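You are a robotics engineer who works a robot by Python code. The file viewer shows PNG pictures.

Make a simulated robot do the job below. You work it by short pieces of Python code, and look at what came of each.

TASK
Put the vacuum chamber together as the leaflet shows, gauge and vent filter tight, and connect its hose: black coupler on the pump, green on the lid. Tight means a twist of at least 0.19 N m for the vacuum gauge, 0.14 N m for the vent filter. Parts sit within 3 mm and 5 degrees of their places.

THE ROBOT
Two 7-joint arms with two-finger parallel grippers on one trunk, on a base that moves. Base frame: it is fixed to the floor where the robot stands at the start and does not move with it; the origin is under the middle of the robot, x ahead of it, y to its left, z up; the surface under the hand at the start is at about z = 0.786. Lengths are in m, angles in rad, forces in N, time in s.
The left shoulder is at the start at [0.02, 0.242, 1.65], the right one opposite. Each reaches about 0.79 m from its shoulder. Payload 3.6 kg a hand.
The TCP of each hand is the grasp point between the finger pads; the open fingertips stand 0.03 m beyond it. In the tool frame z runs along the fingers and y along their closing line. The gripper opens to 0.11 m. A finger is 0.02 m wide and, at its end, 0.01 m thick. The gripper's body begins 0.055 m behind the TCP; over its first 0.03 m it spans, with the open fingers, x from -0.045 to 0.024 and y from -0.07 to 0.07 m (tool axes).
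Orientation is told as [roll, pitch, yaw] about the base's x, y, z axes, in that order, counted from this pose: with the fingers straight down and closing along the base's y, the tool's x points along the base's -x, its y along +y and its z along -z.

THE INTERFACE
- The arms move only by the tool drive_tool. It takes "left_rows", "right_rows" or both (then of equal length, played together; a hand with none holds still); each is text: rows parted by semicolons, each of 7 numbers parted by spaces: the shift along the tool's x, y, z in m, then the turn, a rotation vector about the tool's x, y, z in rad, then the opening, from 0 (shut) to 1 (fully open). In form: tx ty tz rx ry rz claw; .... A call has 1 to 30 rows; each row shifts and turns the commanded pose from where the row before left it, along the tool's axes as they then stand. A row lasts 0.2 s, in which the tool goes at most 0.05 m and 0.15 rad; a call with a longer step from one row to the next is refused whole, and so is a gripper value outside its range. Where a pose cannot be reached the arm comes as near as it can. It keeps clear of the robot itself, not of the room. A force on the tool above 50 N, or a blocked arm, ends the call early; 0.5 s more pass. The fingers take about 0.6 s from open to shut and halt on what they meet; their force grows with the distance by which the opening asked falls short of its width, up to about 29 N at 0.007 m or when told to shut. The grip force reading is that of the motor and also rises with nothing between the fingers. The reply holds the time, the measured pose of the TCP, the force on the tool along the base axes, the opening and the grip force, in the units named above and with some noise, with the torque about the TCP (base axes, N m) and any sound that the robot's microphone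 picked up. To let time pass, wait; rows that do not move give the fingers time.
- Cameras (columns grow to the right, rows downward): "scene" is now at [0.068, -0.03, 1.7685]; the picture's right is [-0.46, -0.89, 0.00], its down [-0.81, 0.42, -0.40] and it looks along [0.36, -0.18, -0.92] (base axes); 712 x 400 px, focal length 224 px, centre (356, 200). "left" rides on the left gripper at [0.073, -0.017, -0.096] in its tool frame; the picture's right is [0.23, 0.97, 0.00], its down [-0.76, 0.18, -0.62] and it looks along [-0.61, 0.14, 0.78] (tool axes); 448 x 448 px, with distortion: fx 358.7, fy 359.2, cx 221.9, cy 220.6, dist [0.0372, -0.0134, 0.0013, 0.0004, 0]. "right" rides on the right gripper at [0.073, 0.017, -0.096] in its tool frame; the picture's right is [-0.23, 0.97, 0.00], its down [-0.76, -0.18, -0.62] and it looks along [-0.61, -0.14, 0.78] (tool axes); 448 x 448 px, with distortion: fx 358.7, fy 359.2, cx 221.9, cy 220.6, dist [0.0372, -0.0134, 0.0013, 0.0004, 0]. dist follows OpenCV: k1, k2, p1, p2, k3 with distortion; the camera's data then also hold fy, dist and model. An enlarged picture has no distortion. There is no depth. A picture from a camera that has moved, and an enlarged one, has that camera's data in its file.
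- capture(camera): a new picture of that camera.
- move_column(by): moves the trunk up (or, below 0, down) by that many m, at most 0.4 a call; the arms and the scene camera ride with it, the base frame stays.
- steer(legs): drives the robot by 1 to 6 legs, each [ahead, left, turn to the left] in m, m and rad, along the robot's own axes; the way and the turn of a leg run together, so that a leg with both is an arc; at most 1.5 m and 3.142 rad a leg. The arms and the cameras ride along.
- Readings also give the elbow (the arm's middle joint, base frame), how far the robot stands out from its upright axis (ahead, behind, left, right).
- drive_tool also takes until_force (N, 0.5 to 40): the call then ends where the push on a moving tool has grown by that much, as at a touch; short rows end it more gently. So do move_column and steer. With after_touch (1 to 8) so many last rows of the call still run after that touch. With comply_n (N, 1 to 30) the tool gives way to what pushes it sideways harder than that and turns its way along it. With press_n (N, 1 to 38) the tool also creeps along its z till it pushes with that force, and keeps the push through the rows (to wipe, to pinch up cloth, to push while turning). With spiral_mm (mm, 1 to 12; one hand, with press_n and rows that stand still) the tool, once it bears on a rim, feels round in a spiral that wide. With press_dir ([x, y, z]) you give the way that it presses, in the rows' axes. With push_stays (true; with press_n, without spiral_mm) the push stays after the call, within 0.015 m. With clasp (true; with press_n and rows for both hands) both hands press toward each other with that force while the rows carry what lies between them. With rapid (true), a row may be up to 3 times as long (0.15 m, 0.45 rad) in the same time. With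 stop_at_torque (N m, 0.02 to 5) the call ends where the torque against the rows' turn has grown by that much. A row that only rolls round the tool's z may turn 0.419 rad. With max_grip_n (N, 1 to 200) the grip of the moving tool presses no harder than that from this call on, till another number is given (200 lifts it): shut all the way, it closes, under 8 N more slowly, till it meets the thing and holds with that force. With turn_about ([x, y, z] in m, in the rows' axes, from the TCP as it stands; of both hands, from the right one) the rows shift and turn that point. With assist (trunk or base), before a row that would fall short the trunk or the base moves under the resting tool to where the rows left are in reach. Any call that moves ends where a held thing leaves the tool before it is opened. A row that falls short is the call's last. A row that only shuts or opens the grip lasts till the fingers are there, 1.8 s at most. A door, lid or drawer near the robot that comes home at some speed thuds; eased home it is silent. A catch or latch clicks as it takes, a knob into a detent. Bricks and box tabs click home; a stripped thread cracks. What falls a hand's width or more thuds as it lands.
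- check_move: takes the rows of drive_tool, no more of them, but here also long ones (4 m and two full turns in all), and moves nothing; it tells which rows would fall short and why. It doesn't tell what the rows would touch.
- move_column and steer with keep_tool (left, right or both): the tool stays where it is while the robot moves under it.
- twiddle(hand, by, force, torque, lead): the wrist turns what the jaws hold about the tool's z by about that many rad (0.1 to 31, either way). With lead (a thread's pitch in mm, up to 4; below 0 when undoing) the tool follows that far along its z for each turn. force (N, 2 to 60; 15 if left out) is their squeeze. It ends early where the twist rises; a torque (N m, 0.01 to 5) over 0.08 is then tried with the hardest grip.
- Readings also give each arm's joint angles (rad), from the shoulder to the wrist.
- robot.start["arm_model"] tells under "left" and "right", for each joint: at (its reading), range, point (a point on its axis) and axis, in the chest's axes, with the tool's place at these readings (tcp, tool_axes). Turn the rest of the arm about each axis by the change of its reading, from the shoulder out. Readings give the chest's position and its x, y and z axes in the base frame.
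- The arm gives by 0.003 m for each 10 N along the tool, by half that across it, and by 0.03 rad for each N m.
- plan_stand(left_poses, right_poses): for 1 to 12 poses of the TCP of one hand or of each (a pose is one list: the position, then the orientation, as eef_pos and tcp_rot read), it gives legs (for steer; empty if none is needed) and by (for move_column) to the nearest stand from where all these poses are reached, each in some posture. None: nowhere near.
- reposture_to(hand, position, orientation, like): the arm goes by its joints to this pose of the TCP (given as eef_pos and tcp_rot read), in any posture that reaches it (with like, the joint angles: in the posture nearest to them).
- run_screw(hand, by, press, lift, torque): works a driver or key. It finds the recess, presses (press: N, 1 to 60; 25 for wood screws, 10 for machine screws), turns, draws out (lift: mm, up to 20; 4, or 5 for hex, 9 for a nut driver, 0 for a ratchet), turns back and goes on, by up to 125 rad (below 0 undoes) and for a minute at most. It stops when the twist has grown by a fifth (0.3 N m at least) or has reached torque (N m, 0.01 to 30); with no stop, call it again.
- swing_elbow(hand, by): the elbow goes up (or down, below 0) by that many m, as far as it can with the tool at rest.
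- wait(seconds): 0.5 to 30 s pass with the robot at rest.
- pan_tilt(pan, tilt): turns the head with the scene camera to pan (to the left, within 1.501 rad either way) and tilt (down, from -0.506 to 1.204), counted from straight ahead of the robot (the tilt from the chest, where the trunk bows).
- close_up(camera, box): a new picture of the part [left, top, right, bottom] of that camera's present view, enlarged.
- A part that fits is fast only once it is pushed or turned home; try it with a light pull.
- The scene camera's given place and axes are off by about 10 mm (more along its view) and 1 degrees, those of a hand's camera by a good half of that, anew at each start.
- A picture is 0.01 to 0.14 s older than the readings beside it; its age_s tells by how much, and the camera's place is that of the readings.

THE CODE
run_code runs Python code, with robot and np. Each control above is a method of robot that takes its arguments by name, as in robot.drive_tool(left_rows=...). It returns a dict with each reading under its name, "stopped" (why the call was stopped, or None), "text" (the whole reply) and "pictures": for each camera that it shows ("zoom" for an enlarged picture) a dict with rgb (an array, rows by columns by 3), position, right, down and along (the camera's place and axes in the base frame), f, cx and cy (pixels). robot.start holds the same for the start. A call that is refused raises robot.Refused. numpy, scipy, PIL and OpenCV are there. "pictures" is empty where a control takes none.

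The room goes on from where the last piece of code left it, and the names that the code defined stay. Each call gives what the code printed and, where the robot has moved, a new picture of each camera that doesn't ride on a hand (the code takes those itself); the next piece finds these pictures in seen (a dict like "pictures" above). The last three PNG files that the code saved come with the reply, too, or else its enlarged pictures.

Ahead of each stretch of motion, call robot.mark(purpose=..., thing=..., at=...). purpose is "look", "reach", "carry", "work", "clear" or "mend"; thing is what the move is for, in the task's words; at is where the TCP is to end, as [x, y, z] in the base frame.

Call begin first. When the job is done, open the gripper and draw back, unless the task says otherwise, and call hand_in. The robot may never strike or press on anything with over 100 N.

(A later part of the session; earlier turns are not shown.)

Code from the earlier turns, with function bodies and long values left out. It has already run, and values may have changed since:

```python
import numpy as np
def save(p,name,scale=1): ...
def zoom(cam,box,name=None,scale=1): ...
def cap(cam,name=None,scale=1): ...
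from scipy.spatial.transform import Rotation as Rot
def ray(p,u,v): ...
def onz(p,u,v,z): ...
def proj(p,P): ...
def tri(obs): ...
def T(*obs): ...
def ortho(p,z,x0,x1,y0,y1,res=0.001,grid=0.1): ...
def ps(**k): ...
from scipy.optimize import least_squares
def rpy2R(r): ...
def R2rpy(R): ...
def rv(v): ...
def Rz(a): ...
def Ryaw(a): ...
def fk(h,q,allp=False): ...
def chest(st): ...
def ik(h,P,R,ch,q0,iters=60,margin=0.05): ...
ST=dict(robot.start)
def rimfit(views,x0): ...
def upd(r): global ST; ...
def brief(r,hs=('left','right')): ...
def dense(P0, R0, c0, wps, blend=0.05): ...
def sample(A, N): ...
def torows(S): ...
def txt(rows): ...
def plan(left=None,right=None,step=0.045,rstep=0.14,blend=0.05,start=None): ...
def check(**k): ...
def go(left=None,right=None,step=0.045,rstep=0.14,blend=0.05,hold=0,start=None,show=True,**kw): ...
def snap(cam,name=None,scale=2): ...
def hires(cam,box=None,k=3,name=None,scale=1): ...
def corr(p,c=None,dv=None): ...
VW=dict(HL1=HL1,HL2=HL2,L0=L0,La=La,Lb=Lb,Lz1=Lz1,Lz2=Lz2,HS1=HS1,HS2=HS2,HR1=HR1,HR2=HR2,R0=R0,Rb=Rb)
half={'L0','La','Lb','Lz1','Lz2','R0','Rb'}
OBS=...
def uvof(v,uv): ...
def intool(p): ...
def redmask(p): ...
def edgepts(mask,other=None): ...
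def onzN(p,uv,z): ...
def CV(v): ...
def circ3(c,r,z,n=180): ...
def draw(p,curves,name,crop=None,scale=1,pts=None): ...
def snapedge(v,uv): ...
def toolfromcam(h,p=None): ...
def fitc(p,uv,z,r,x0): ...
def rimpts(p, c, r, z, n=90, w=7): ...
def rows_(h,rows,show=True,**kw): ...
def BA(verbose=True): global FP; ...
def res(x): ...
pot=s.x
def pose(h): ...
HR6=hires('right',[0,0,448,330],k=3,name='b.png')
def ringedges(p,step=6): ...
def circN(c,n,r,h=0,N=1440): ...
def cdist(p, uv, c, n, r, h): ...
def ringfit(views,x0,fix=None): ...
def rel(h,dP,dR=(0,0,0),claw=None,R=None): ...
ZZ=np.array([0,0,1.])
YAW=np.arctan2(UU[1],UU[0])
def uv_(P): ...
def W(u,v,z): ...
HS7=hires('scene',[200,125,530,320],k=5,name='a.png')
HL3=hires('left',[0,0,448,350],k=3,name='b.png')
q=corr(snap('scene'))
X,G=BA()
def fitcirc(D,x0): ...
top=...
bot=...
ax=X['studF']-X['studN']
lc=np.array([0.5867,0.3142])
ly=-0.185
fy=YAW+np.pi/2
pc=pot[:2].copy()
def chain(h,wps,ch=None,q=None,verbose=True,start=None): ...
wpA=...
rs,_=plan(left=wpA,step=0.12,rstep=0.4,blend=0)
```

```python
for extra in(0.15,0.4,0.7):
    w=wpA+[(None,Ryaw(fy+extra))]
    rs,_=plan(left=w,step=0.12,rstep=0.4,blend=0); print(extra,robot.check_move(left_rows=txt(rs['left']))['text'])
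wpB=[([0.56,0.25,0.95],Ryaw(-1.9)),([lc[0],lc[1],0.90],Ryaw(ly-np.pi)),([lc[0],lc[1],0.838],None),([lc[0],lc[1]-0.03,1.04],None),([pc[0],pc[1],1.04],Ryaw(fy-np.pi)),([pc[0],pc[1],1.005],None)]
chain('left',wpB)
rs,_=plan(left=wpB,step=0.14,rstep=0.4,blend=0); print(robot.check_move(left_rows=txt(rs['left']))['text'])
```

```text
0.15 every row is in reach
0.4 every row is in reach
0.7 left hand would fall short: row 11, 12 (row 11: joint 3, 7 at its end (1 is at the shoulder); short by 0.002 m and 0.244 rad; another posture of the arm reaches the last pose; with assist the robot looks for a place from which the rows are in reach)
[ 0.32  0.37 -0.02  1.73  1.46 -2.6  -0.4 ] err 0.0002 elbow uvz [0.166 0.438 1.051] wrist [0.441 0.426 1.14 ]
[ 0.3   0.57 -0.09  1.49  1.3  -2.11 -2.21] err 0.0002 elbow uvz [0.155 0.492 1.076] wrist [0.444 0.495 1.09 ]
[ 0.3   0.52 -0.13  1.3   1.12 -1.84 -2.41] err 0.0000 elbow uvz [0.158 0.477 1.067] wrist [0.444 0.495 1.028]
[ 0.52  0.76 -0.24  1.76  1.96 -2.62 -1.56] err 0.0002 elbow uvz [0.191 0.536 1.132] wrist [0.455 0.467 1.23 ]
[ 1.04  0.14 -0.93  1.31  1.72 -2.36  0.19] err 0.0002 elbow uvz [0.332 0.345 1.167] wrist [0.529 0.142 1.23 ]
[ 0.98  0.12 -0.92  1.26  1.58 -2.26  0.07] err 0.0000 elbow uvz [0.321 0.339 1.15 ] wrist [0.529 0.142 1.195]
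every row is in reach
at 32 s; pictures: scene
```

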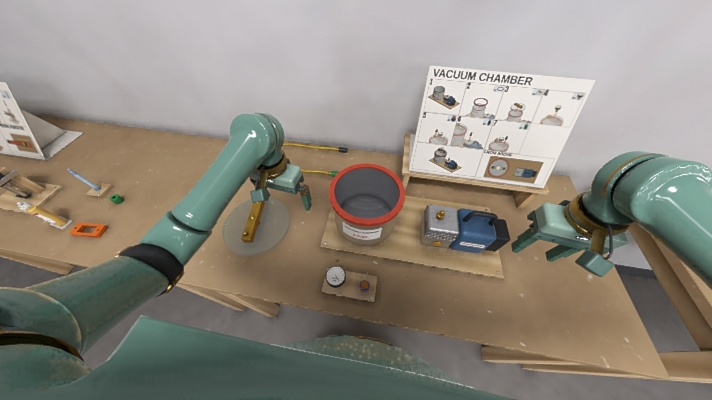

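```python
robot.mark(purpose='reach',thing='lid',at=[float(lc[0]),float(lc[1]),0.838])
r=go(left=[([lc[0]-0.005,lc[1]-0.01,0.93],Ryaw(ly),0.55),([lc[0],lc[1],0.862],Ryaw(ly),0.5)],blend=0.04,step=0.035)
HL4=hires('left',[75,0,373,330],k=3); VW['HL4']=HL4
def barpts(c,yaw,z0):
    d=np.array([np.cos(yaw),np.sin(yaw),0]); n=np.array([-d[1],d[0],0]); c=np.array([c[0],c[1],z0]); t=np.linspace(-1,1,40)[:,None]
    top=np.vstack([c+0.075*t*d+s*0.013*n+0.0513*ZZ for s in(-1,1)]+[c+s*0.075*d+0.013*t[::4]*n+0.0513*ZZ for s in(-1,1)])
    studs=np.array([c+0.0597*ZZ,c+0.059*d+0.0597*ZZ,c-0.061*d+0.0688*ZZ])
    return [top,studs,circ3(c,.1077,z0),circ3(c,.1077,z0+.015)]
draw(corr(HL4),barpts(lc,ly,.78),'a.png')
```

```text
9 rows
t 34.8 stopped: None
  left p [0.5868, 0.314, 0.8617] rot [0.003, 0.003, -0.189] F [0.0, -0.8, 0.0] M [0.0, 0.03, -0.01] gap 0.0554 gf 0.1 q [0.314, 0.585, -0.19, 1.379, 1.225, -1.911, 0.831]
  >> left joints allow a turn about the tool's z of: [3.84, -3.84]
  err left [ 0.0008  0.0006 -0.0007] [ 0.002   0.0051 -0.0028]
at 35 s; pictures: scene, a.png
```

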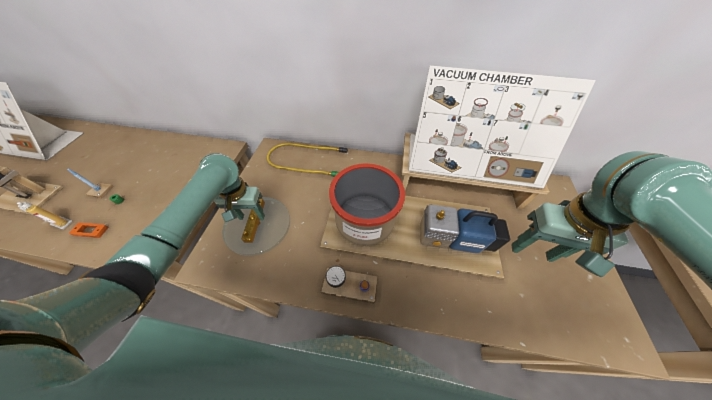

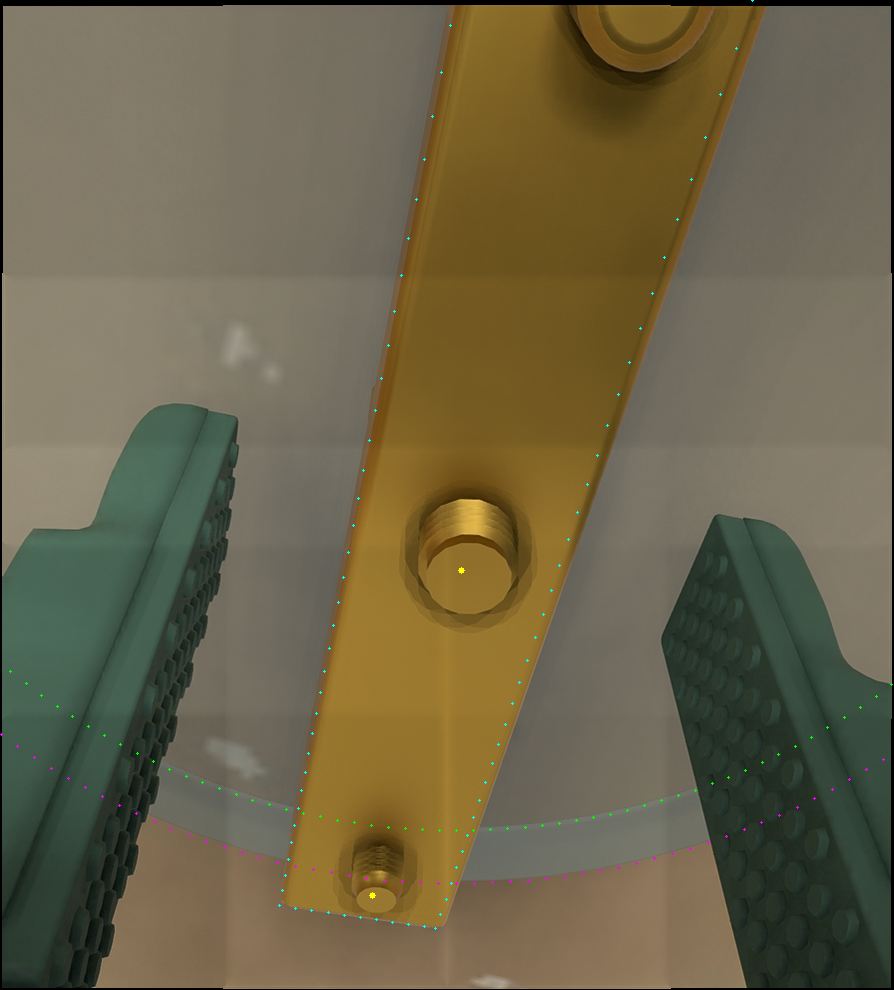

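```python
r=go(left=[([lc[0]+0.0003,lc[1]+0.0003,0.8385],Ryaw(ly),0.36)],step=0.012,show=False)
r=rows_('left',[[0,0,0,0,0,0,0.0]]*2)
P,R=pose('left'); print(P,R2rpy(R)); GRASP_L=(P,R)
HL5=hires('left',[75,0,373,360],k=3); VW['HL5']=HL5
draw(corr(HL5),barpts(lc,ly,.78),'a.png')
```

```text
t 36.4 stopped: None
  left p [0.5875, 0.3136, 0.8379] rot [0.001, -0.003, -0.181] F [-0.5, 0.1, 0.3] M [0.09, 0.07, -0.06] gap 0.0276 gf 28.7 q [0.318, 0.562, -0.208, 1.302, 1.157, -1.806, 0.764]
  >> left joints allow a turn about the tool's z of: [3.84, -3.84]
[0.5872 0.313  0.8379] [ 0.0029 -0.0013 -0.1789]
at 36 s; pictures: scene, a.png
```

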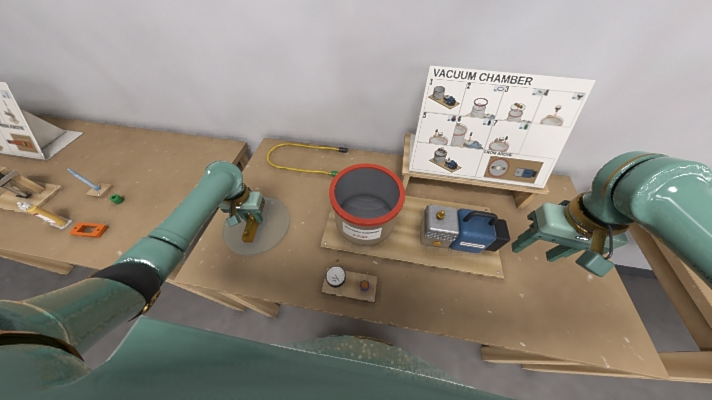

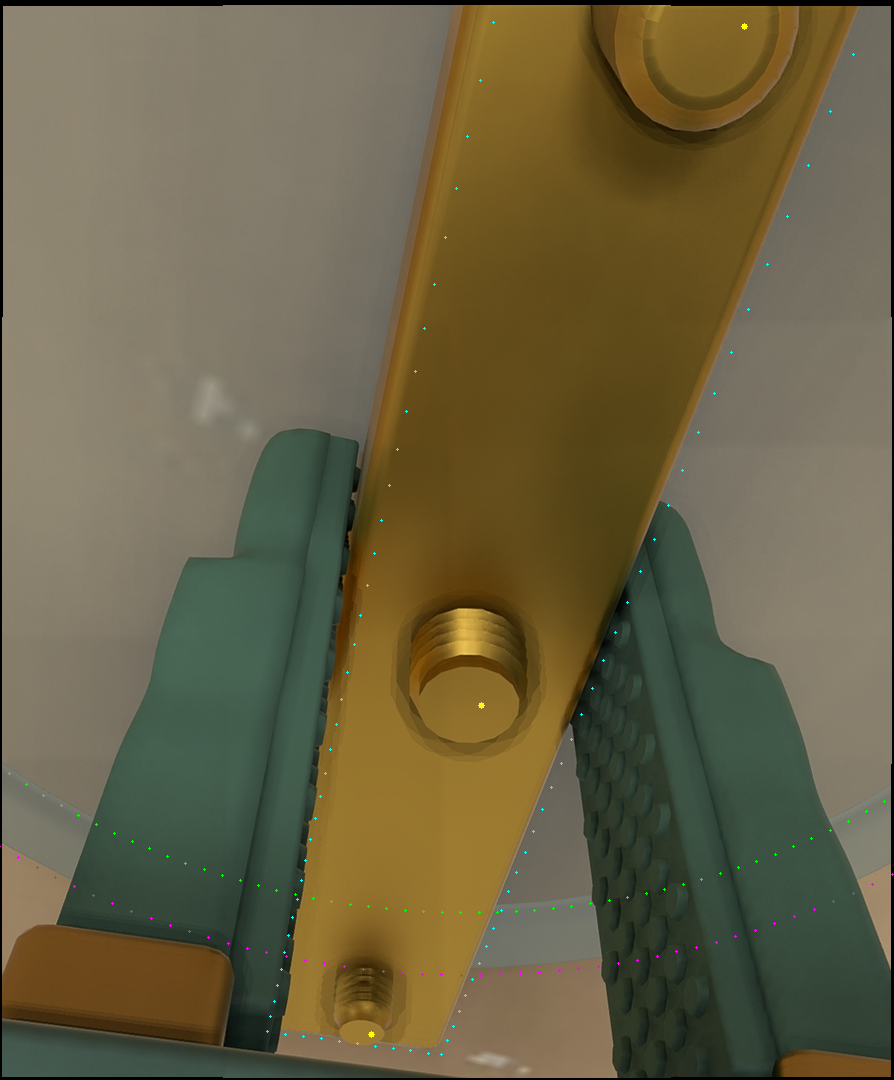

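```python
q=corr(HL5); P,R=GRASP_L
sg=R.T@(onz(q,469,705,0.8396)-P); sf=R.T@(onz(q,362,1031,0.8396)-P); sn=R.T@(onz(q,710,40,0.8487)-P)
print(sg,sf,sn,np.arctan2((sf-sn)[1],-(sf-sn)[0]))
wp=[([lc[0],lc[1]-0.005,0.92],Ryaw(ly)),([lc[0]-0.01,lc[1]-0.07,1.04],Ryaw(ly+0.3)),([pc[0],pc[1]+0.02,1.04],Ryaw(fy)),([pc[0],pc[1],1.02],Ryaw(fy))]
check(left=wp,step=0.035,rstep=0.11)
robot.mark(purpose='carry',thing='lid',at=[float(pc[0]),float(pc[1]),1.006])
r=go(left=wp,step=0.035,rstep=0.11,hold=2)
HS8=hires('scene',[305,130,435,240],k=6,name='a.png',scale=2); HL6=hires('left',[0,0,448,360],k=3,name='b.png')
```

```text
[ 0.0003 -0.     -0.0017] [-0.058  -0.0006 -0.0016] [ 0.0606 -0.0001 -0.0108] -0.0037735120398748974
21 rows: every row is in reach
23 rows
t 41.9 stopped: None
  left p [0.5436, -0.0451, 1.0222] rot [-0.004, 0.005, 1.217] F [0.5, 0.2, -12.1] M [0.0, 0.01, 0.0] gap 0.0276 gf 28.8 q [1.663, 0.199, -2.037, 1.307, 2.117, -1.342, 3.012]
  >> left joints allow a turn about the tool's z of: [6.283, -0.349]
  err left [-0.0028  0.0016  0.0035] [-0.0046 -0.     -0.0037]
at 42 s; pictures: scene, a.png, b.png
```

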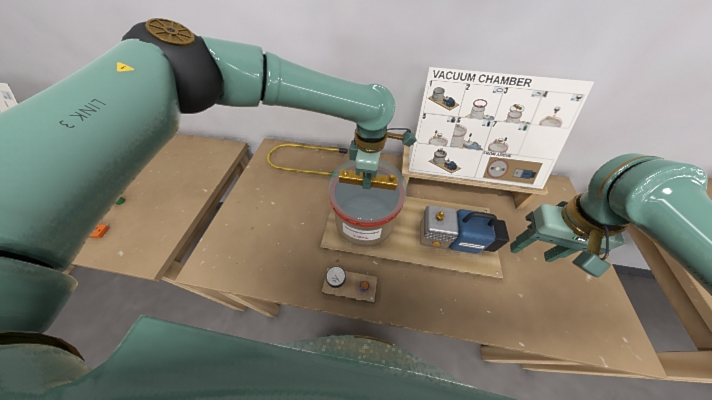

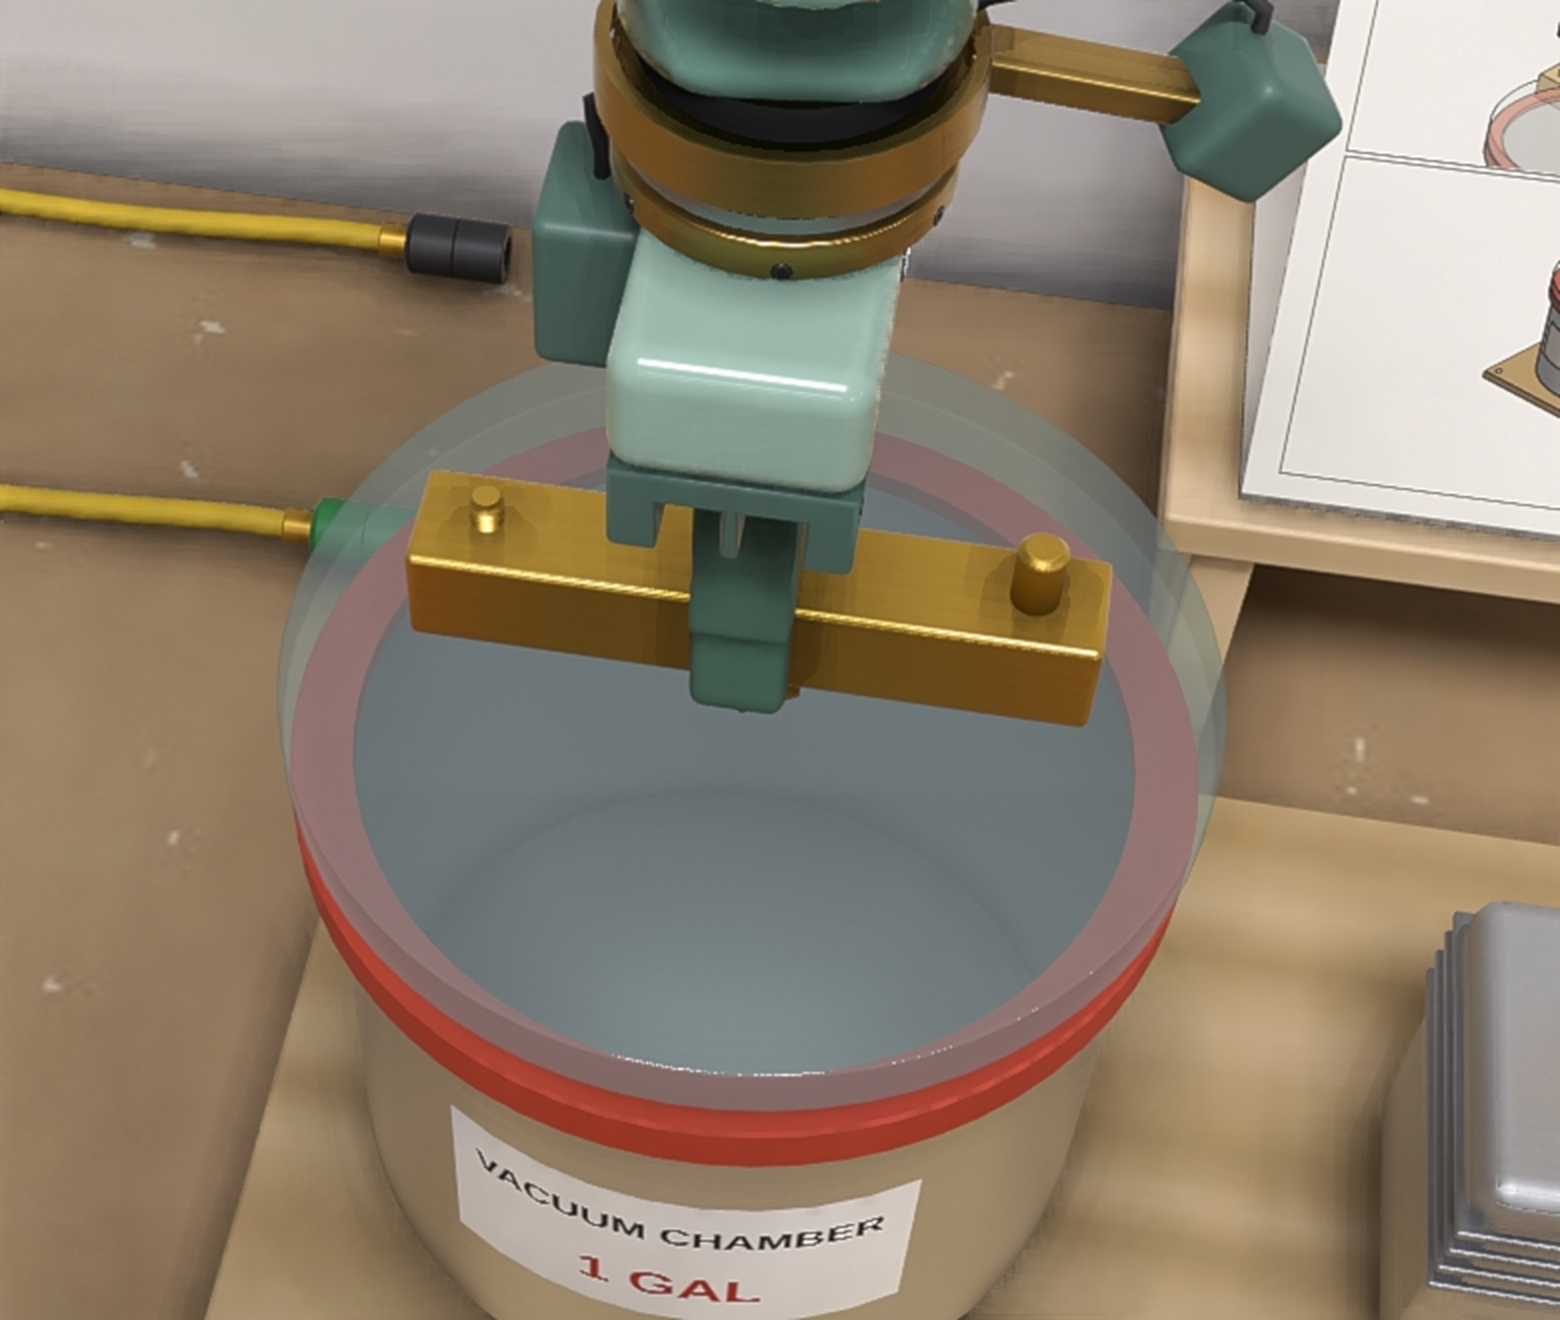

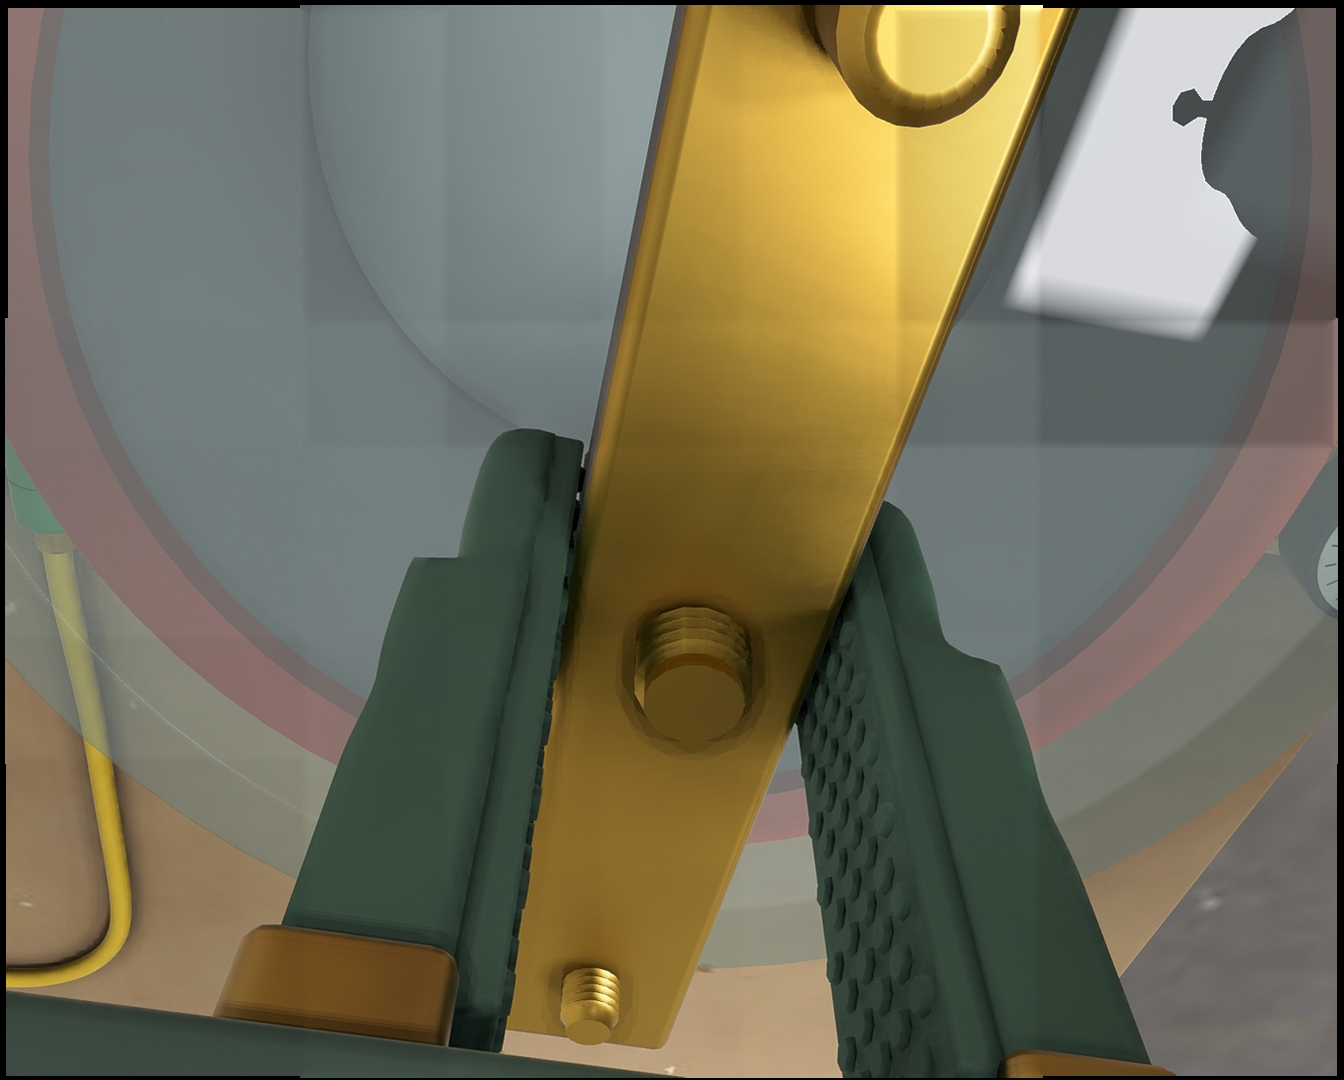

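```python
P,R=pose('left'); print(P,R2rpy(R))
q=corr(HL6); zg=0.948
inn=[(38,10),(30,150),(50,330),(120,500),(230,640),(350,725),(1307,20),(1311,170),(1285,340),(1215,490),(1100,620),(1020,685),(790,793)]
out=[(60,540),(150,640),(330,762),(1325,465),(1230,595),(1130,680),(1040,747),(780,840)]
def res(x): return np.r_[np.hypot(*(onzN(q,inn,x[4])[:,:2]-x[:2]).T)-x[2],np.hypot(*(onzN(q,out,x[4])[:,:2]-x[:2]).T)-x[3],(x[4]-zg)*10]
s=least_squares(res,[.5457,-.0467,.0925,.1075,zg]); print(s.x,s.fun)
lidc=P+R@np.array([0.0003,0,0.0579]); print('lid bottom centre',lidc)
cur=[circ3(pot,.0928,zg),circ3(pot,.1075,zg),circ3(lidc,.1077,lidc[2]),circ3(lidc,.1077,lidc[2]+.015)]
draw(q,cur,'a.png'); draw(corr(HS8),cur+barpts(lidc,R2rpy(R)[2],lidc[2])[:2],'b.png',scale=2)
```

```text
[ 0.5429 -0.0452  1.0235] [-0.0016  0.0043  1.219 ]
[ 0.547  -0.047   0.0934  0.1078  0.948 ] [-0.0007 -0.0015 -0.0008  0.0003  0.0017  0.0016  0.0013  0.0004  0.0006  0.     -0.0019 -0.002   0.0009  0.0005  0.0003 -0.0012  0.001   0.0007
 -0.0011 -0.0001  0.      0.    ]
lid bottom centre [ 0.5428 -0.0457  0.9656]
at 42 s; pictures: a.png, b.png
```

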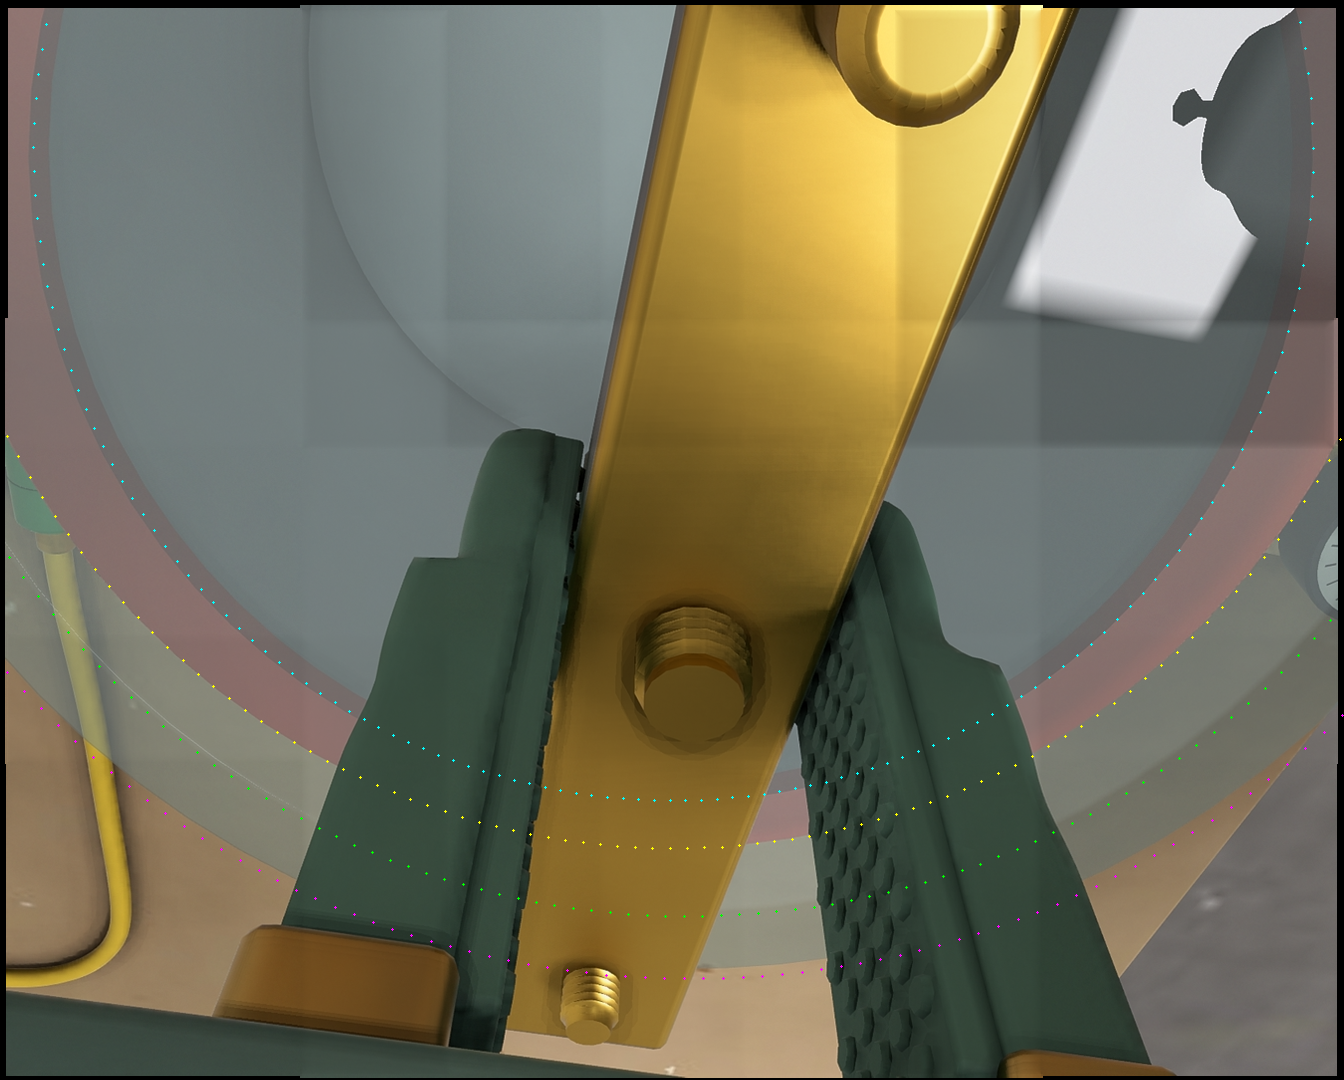

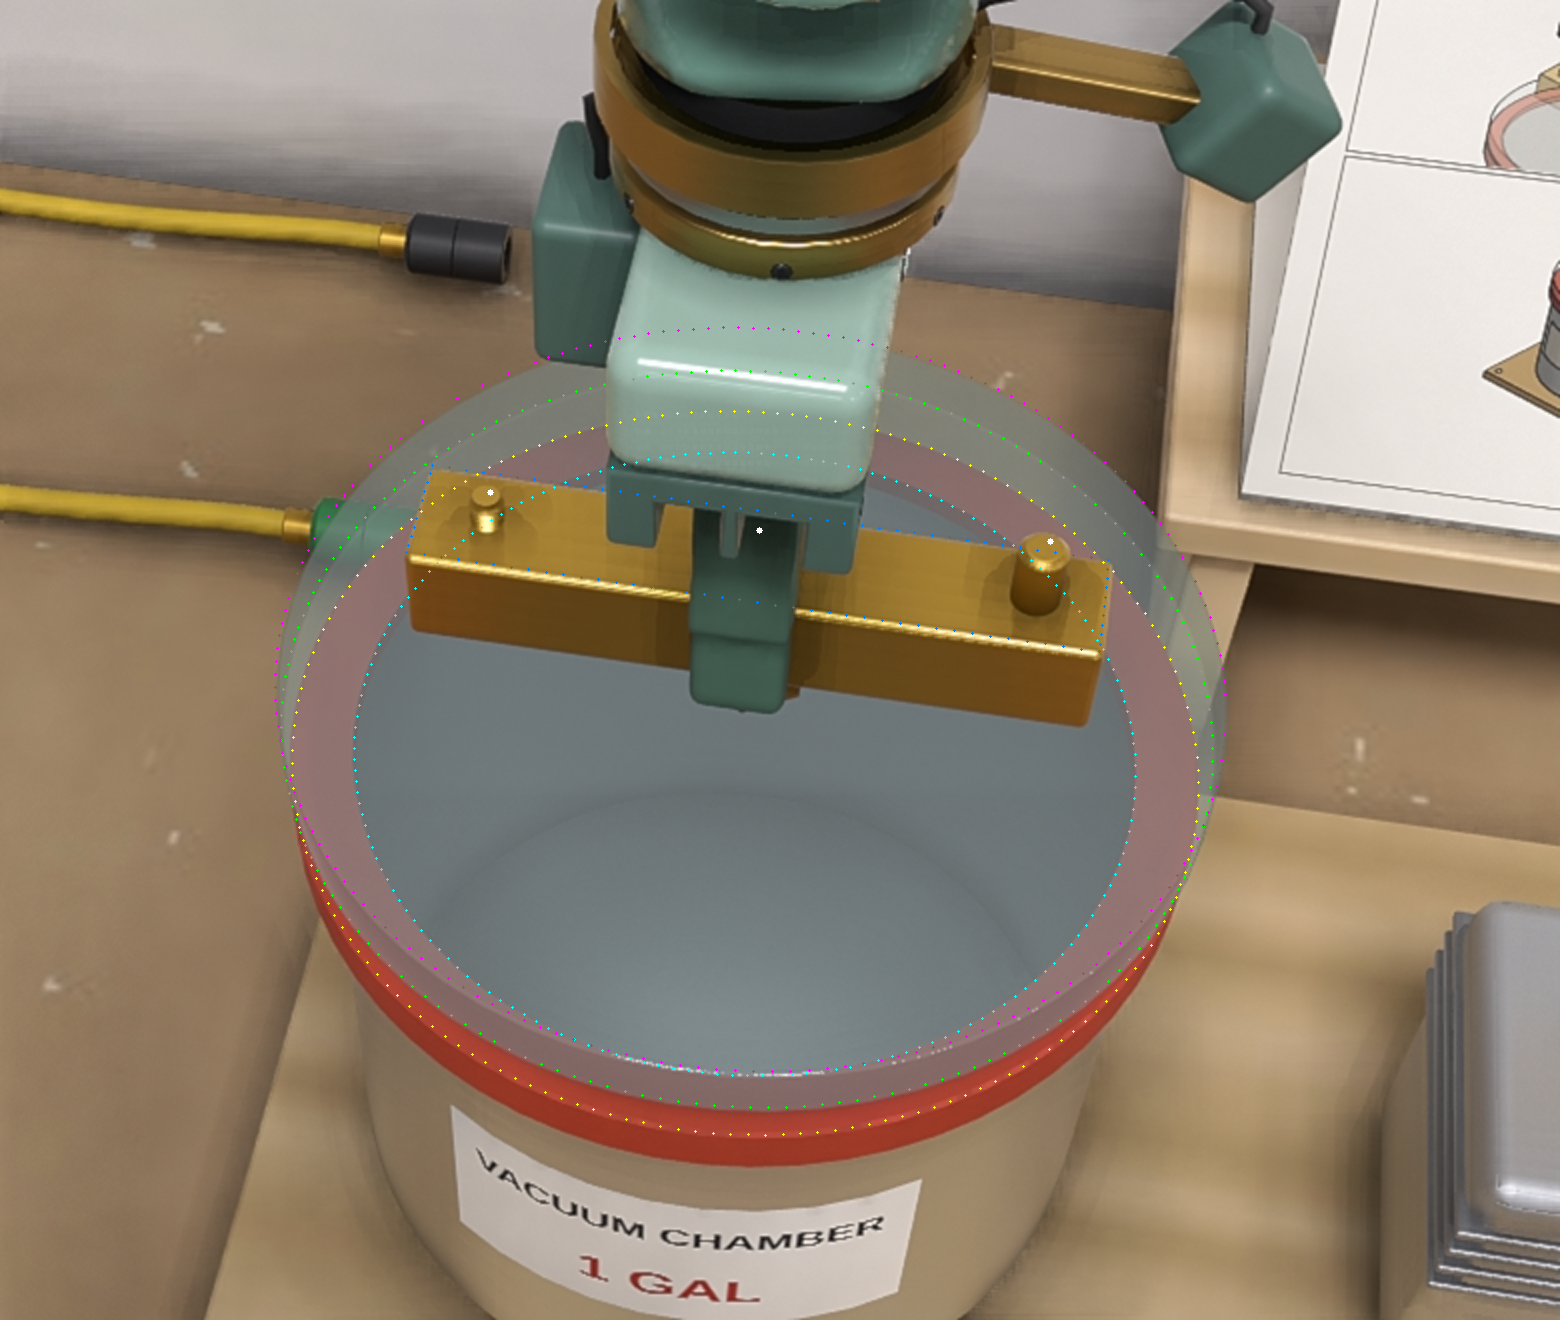

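```python
P,R=pose('left')
Rt=Ryaw(fy+0.003)
rs,Ss=plan(left=[(P+[0.0031,-0.0013,-0.010],Rt),(P+[0.0031,-0.0013,-0.026],Rt)],step=0.004,blend=0.003)
r=rows_('left',rs['left'],until_force=7)
P,R=pose('left'); lidc=P+R@np.array([0.0003,0,0.0579]); print(P,R2rpy(R),lidc)
HS8=hires('scene',[305,130,435,240],k=6); HL6=hires('left',[0,0,448,360],k=3)
cur=[circ3(pot,.0928,zg),circ3(pot,.1077,zg),circ3(pot,.1077,zg+.015)]
draw(corr(HL6),cur,'a.png'); draw(corr(HS8),cur+barpts(pot,fy,zg)[:2],'b.png',scale=2)
```

```text
t 44.0 stopped: stopped in row 8 (left hand): the force on the tool changed by as much as was asked; the commanded pose now lies on the row's line, as far along as the tool got
  left p [0.547, -0.0457, 1.0049] rot [-0.002, 0.002, 1.227] F [-0.2, 1.2, -10.8] M [-0.1, -0.13, -0.02] gap 0.0276 gf 28.9 q [1.623, 0.18, -2.039, 1.253, 2.103, -1.33, 2.991]
  >> left joints allow a turn about the tool's z of: [6.109, -0.349]
  >> stopped in row 8 (left hand): the force on the tool changed by as much as was asked; the commanded pose now lies on the row's line, as far along as the tool got
[ 0.5464 -0.0466  1.0062] [0.0008 0.0008 1.227 ] [ 0.5462 -0.0469  0.9483]
at 44 s; pictures: scene, a.png, b.png
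```

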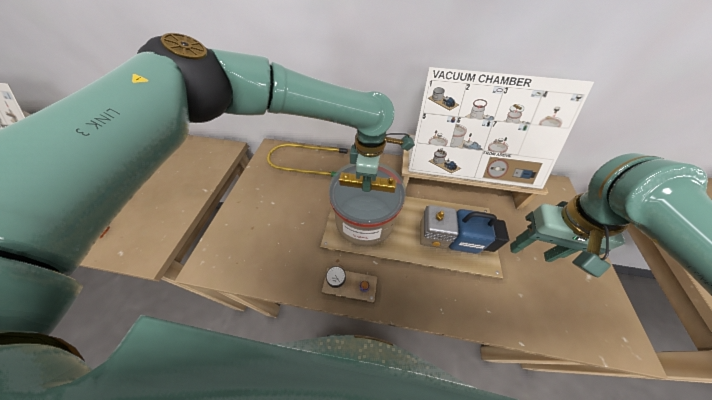

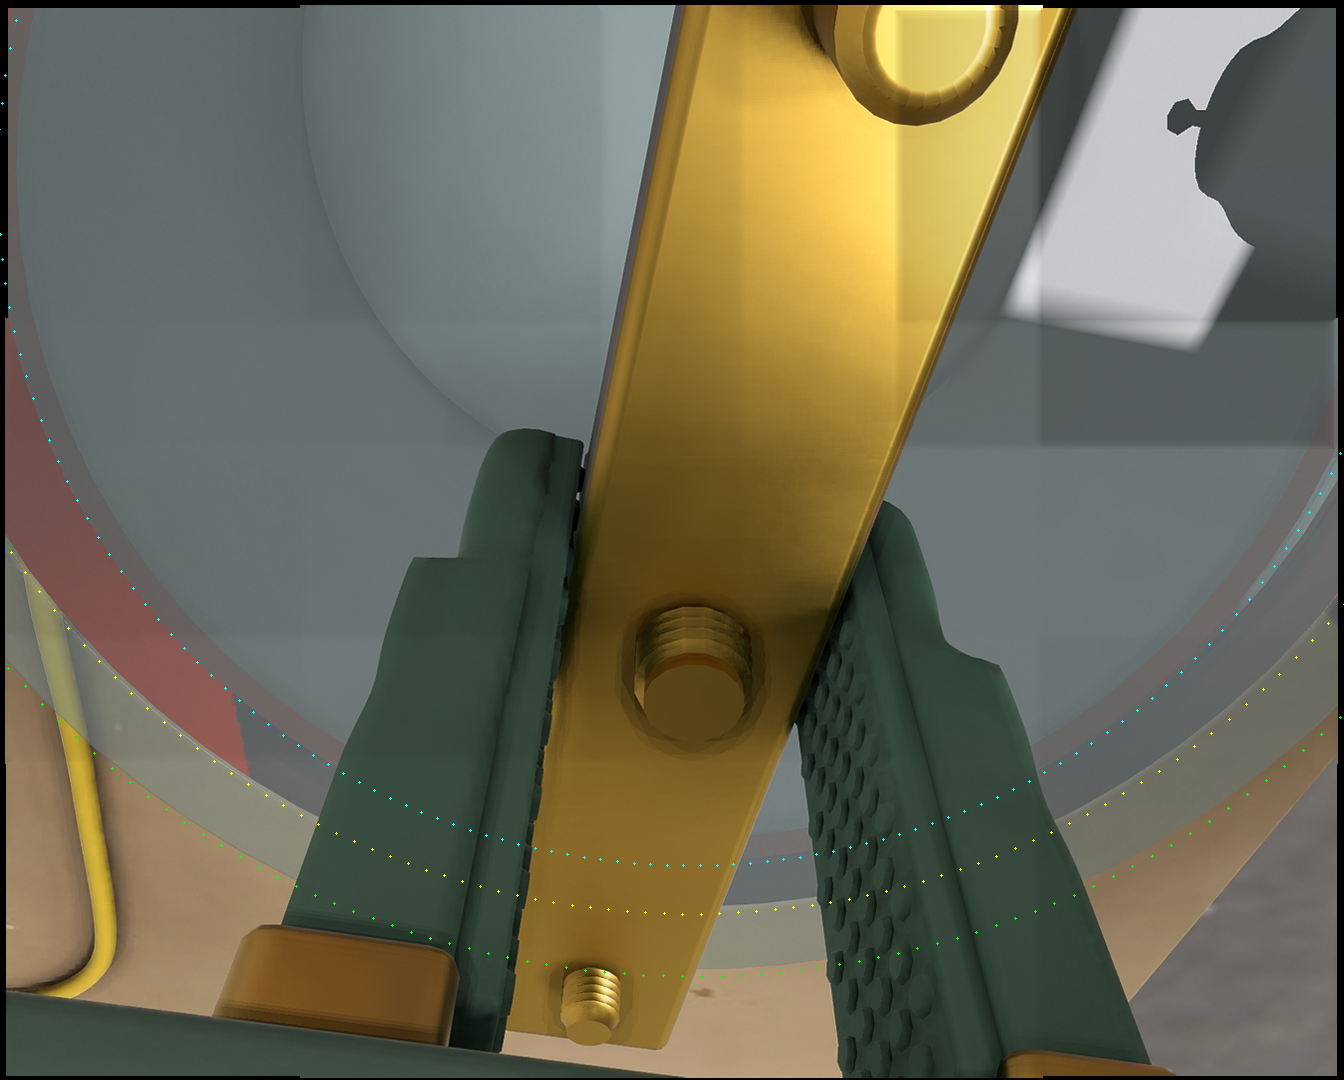

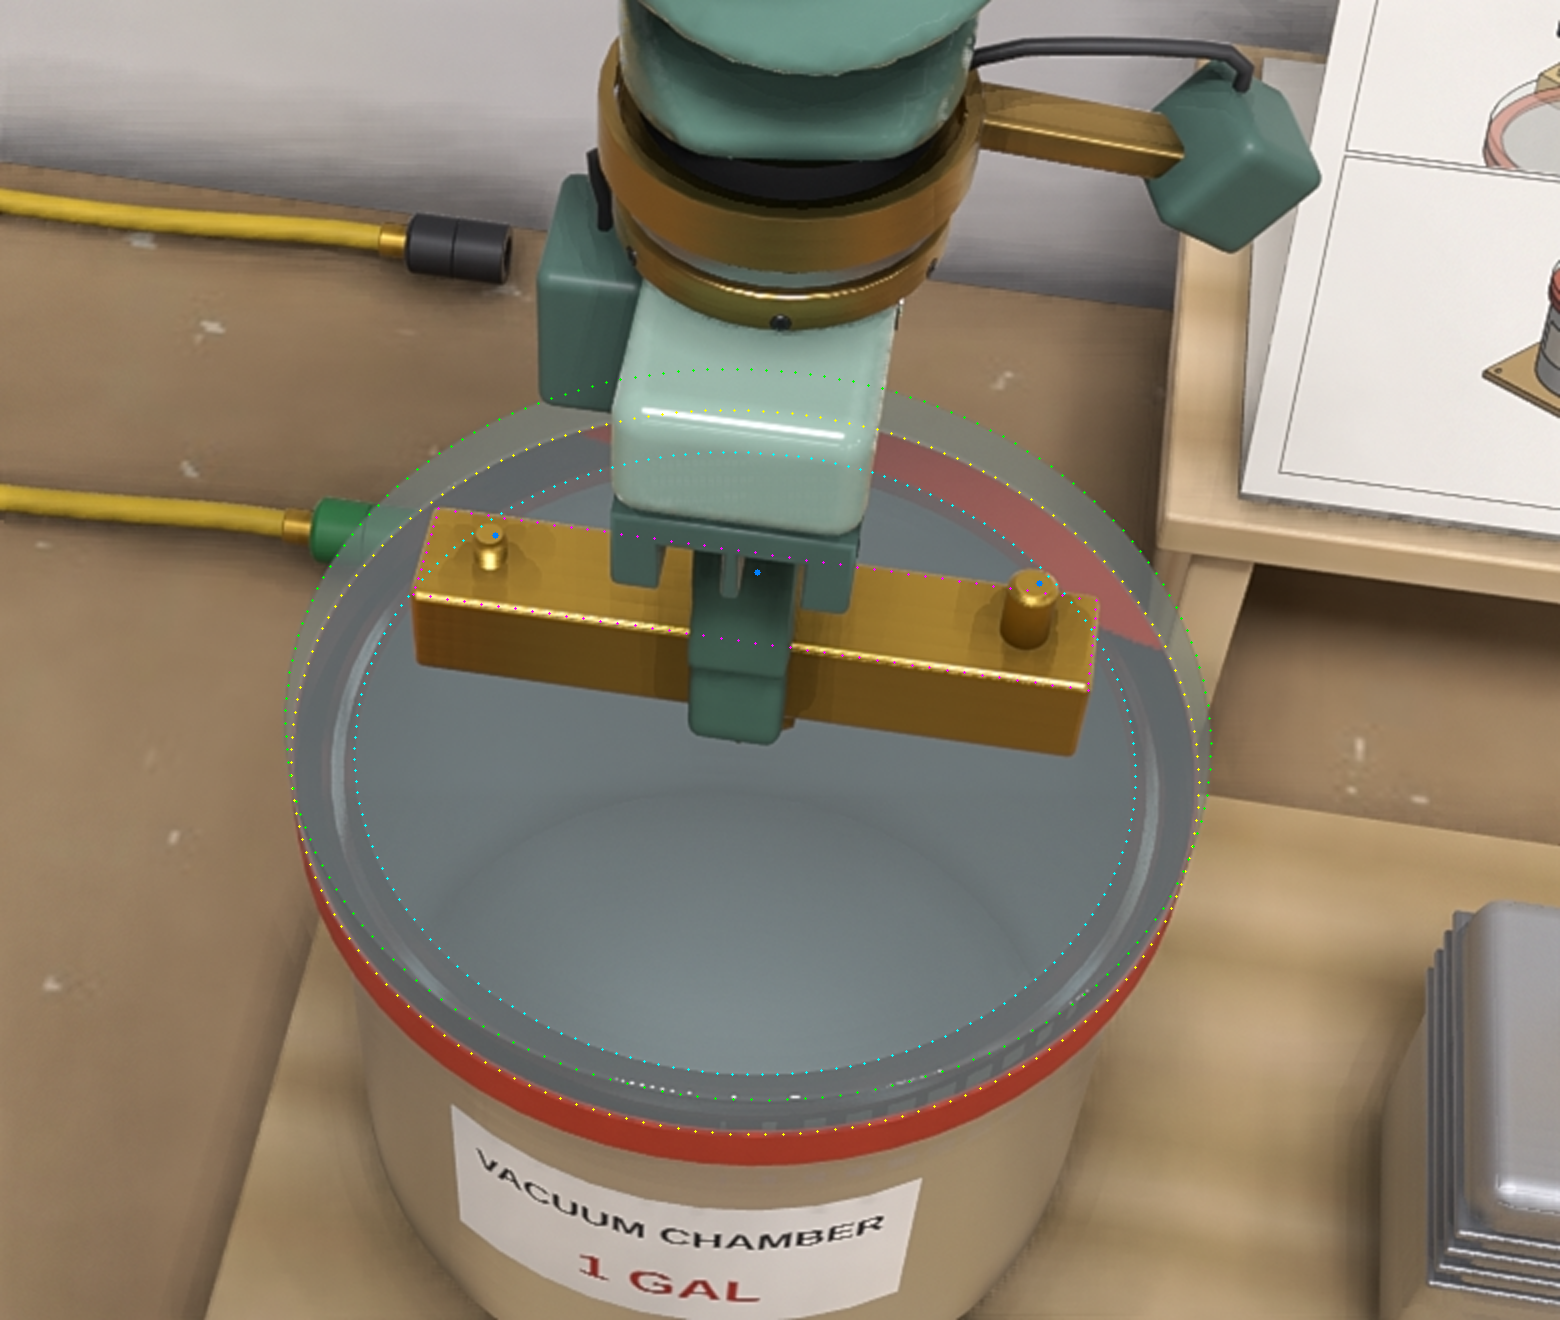

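```python
r=rows_('left',[[0,0,0.0015,0,0,0,0]]*4+[[0,0,0,0,0,0,0]]*2)
P,R=pose('left'); lidc=P+R@np.array([0.0003,0,0.0579]); print(P,R2rpy(R),lidc)
Z1=hires('scene',[310,255,390,310],k=8,name='a.png',scale=2)
```

```text
t 45.3 stopped: None
  left p [0.547, -0.0458, 1.0049] rot [-0.002, 0.002, 1.225] F [0.4, 2.6, 6.7] M [0.22, 0.5, -0.08] gap 0.0276 gf 29.8 q [1.62, 0.178, -2.037, 1.248, 2.103, -1.332, 2.988]
  >> left joints allow a turn about the tool's z of: [6.109, -0.349]
[ 0.5463 -0.0467  1.0062] [0.0004 0.0007 1.2255] [ 0.5462 -0.047   0.9483]
at 45 s; pictures: scene, a.png
```

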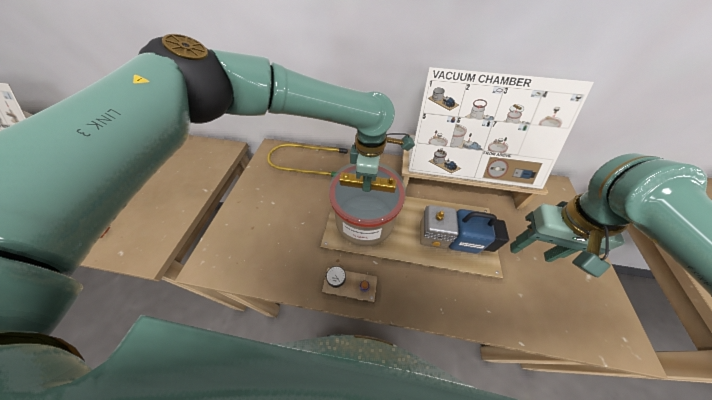

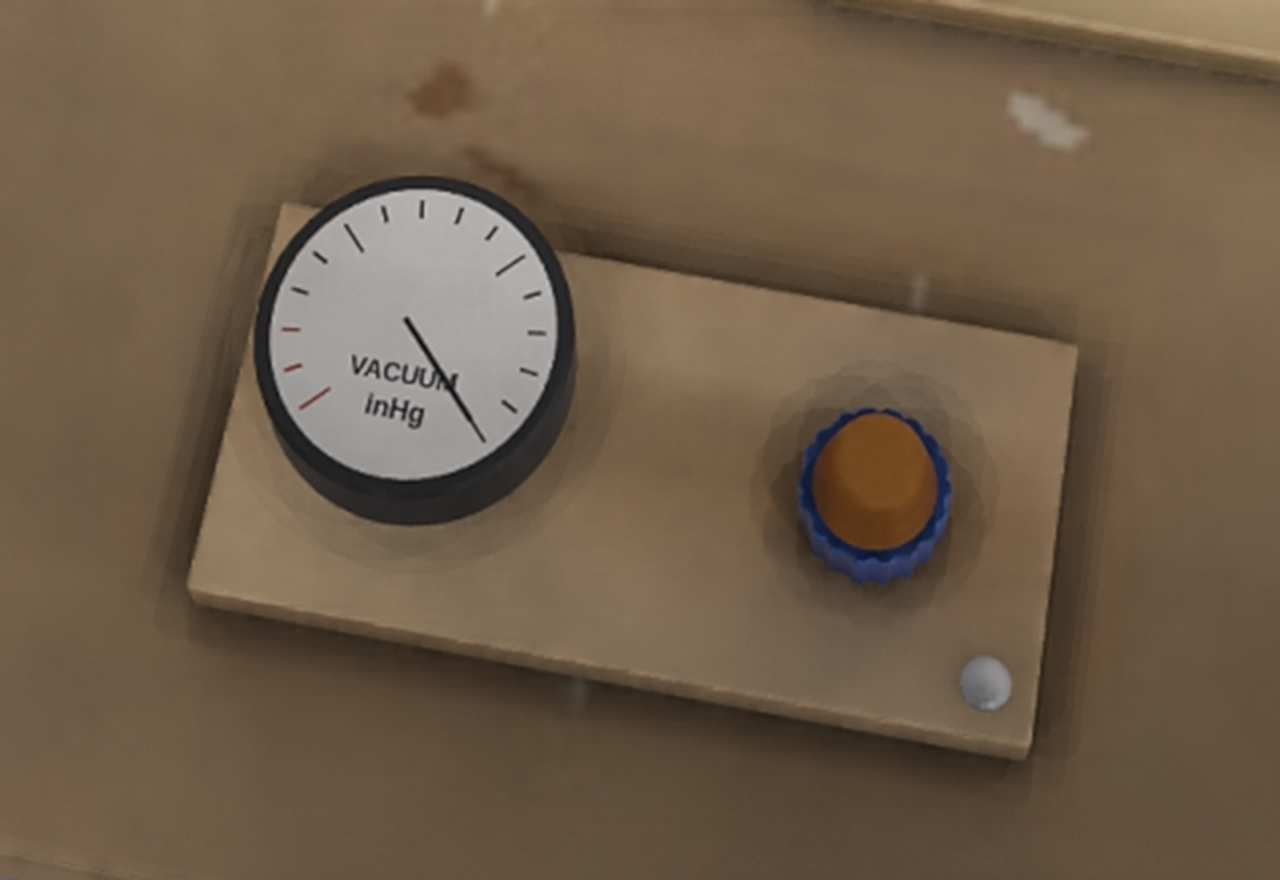

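```python
VW['Z1']=Z1; q=corr(Z1)
print('dial',tri([(q,407/2,319/2),(CV('La'),590/2,217/2),(CV('HS1'),549,594),(CV('HS3'),548,562)]))
dial=[(425,176),(530,220),(574,320),(535,445),(410,497),(290,440),(256,335),(310,215)]
print('dial rim',(lambda P:least_squares(lambda x:np.hypot(*(P[:,:2]-x[:2]).T)-x[2],[.357,.074,.027]).x)(onzN(q,np.array(dial)/2,0.846)))
for z in(0.828,0.824,0.82): print(z,np.hypot(*(onz(q,410/2,525/2,z)[:2]-[.3568,.0743])))
print('holder screw',tri([(q,986/2,683/2),(CV('HS1'),688,623),(CV('HS2'),764,610),(CV('HS3'),718,602)]))
print('holder corner',tri([(q,188/2,590/2),(CV('La'),827/2,87/2),(CV('HS3'),523,636)]))
for z in(0.795,0.805,0.81,0.82,0.83): print(z,onz(q,875/2,478/2,z),onz(q,879/2,457/2,z),onz(q,875/2,510/2,z))
print('filter w',np.linalg.norm(onz(q,799/2,478/2,.81)-onz(q,951/2,487/2,.81)))
ga=np.array([0.3568,0.0743]); gy=0.9
P,R=pose('left')
wp=[(P+[0,0,0.06],R,0.55),(W(0.33,0.185,1.05),Ryaw(gy),0.8),([ga[0],ga[1],0.90],Ryaw(gy),0.8)]
chain('left',wp+[([ga[0],ga[1],0.85],None)]); check(left=wp+[([ga[0],ga[1],0.85],None)])
```

```text
dial (array([0.3563, 0.074 , 0.8473]), [0.00036322880545124135, 0.00033142480882650943, 0.00029194934801487414, 0.00043065942236257423])
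dial rim [0.3543 0.0725 0.0269]
0.828 0.02887214136623509
0.824 0.02787354870636028
0.82 0.026877713157224283
holder screw (array([ 0.2933, -0.0158,  0.7954]), [0.0004207421487156684, 0.00016631517387552593, 0.00027644949977128047, 0.000687451040036908])
holder corner (array([0.333 , 0.1179, 0.7977]), [0.001415383786457296, 0.0003769163127379922, 0.0011234872904036907])
0.795 [ 0.3306 -0.0037  0.795 ] [ 0.334  -0.0051  0.795 ] [ 0.3252 -0.0027  0.795 ]
0.805 [ 0.3281 -0.0028  0.805 ] [ 0.3315 -0.0042  0.805 ] [ 0.3228 -0.0018  0.805 ]
0.81 [ 0.3269 -0.0024  0.81  ] [ 0.3303 -0.0038  0.81  ] [ 0.3216 -0.0014  0.81  ]
0.82 [ 0.3244 -0.0015  0.82  ] [ 0.3277 -0.0029  0.82  ] [ 0.3192 -0.0005  0.82  ]
0.83 [ 0.3219 -0.0006  0.83  ] [ 0.3252 -0.0019  0.83  ] [0.3168 0.0004 0.83  ]
filter w 0.026526115331209944
[ 1.82  0.16 -2.16  1.32  2.3  -1.3   2.95] err 0.0001 elbow uvz [0.368 0.351 1.376] wrist [0.529 0.143 1.256]
[ 2.17  0.19 -2.47  2.15  2.04 -0.76  2.95] err 0.0265 elbow uvz [0.335 0.366 1.472] wrist [0.355 0.184 1.248]
[ 1.63  0.26 -2.47  1.84  1.67 -0.78  2.95] err 0.0551 elbow uvz [0.366 0.387 1.31 ] wrist [0.366 0.203 1.086]
[ 1.48  0.23 -2.47  1.69  1.58 -0.75  2.95] err 0.0551 elbow uvz [0.361 0.379 1.262] wrist [0.361 0.202 1.032]
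13 rows: left hand would fall short: row 7, 8, 9, 10, 11, 12 (row 7: joint 3, 7 at its end (1 is at the shoulder); short by 0.021 m and 0.035 rad; another posture of the arm reaches the last pose; with assist the robot looks for a place from which the rows are in reach)
at 45 s; pictures: scene
```

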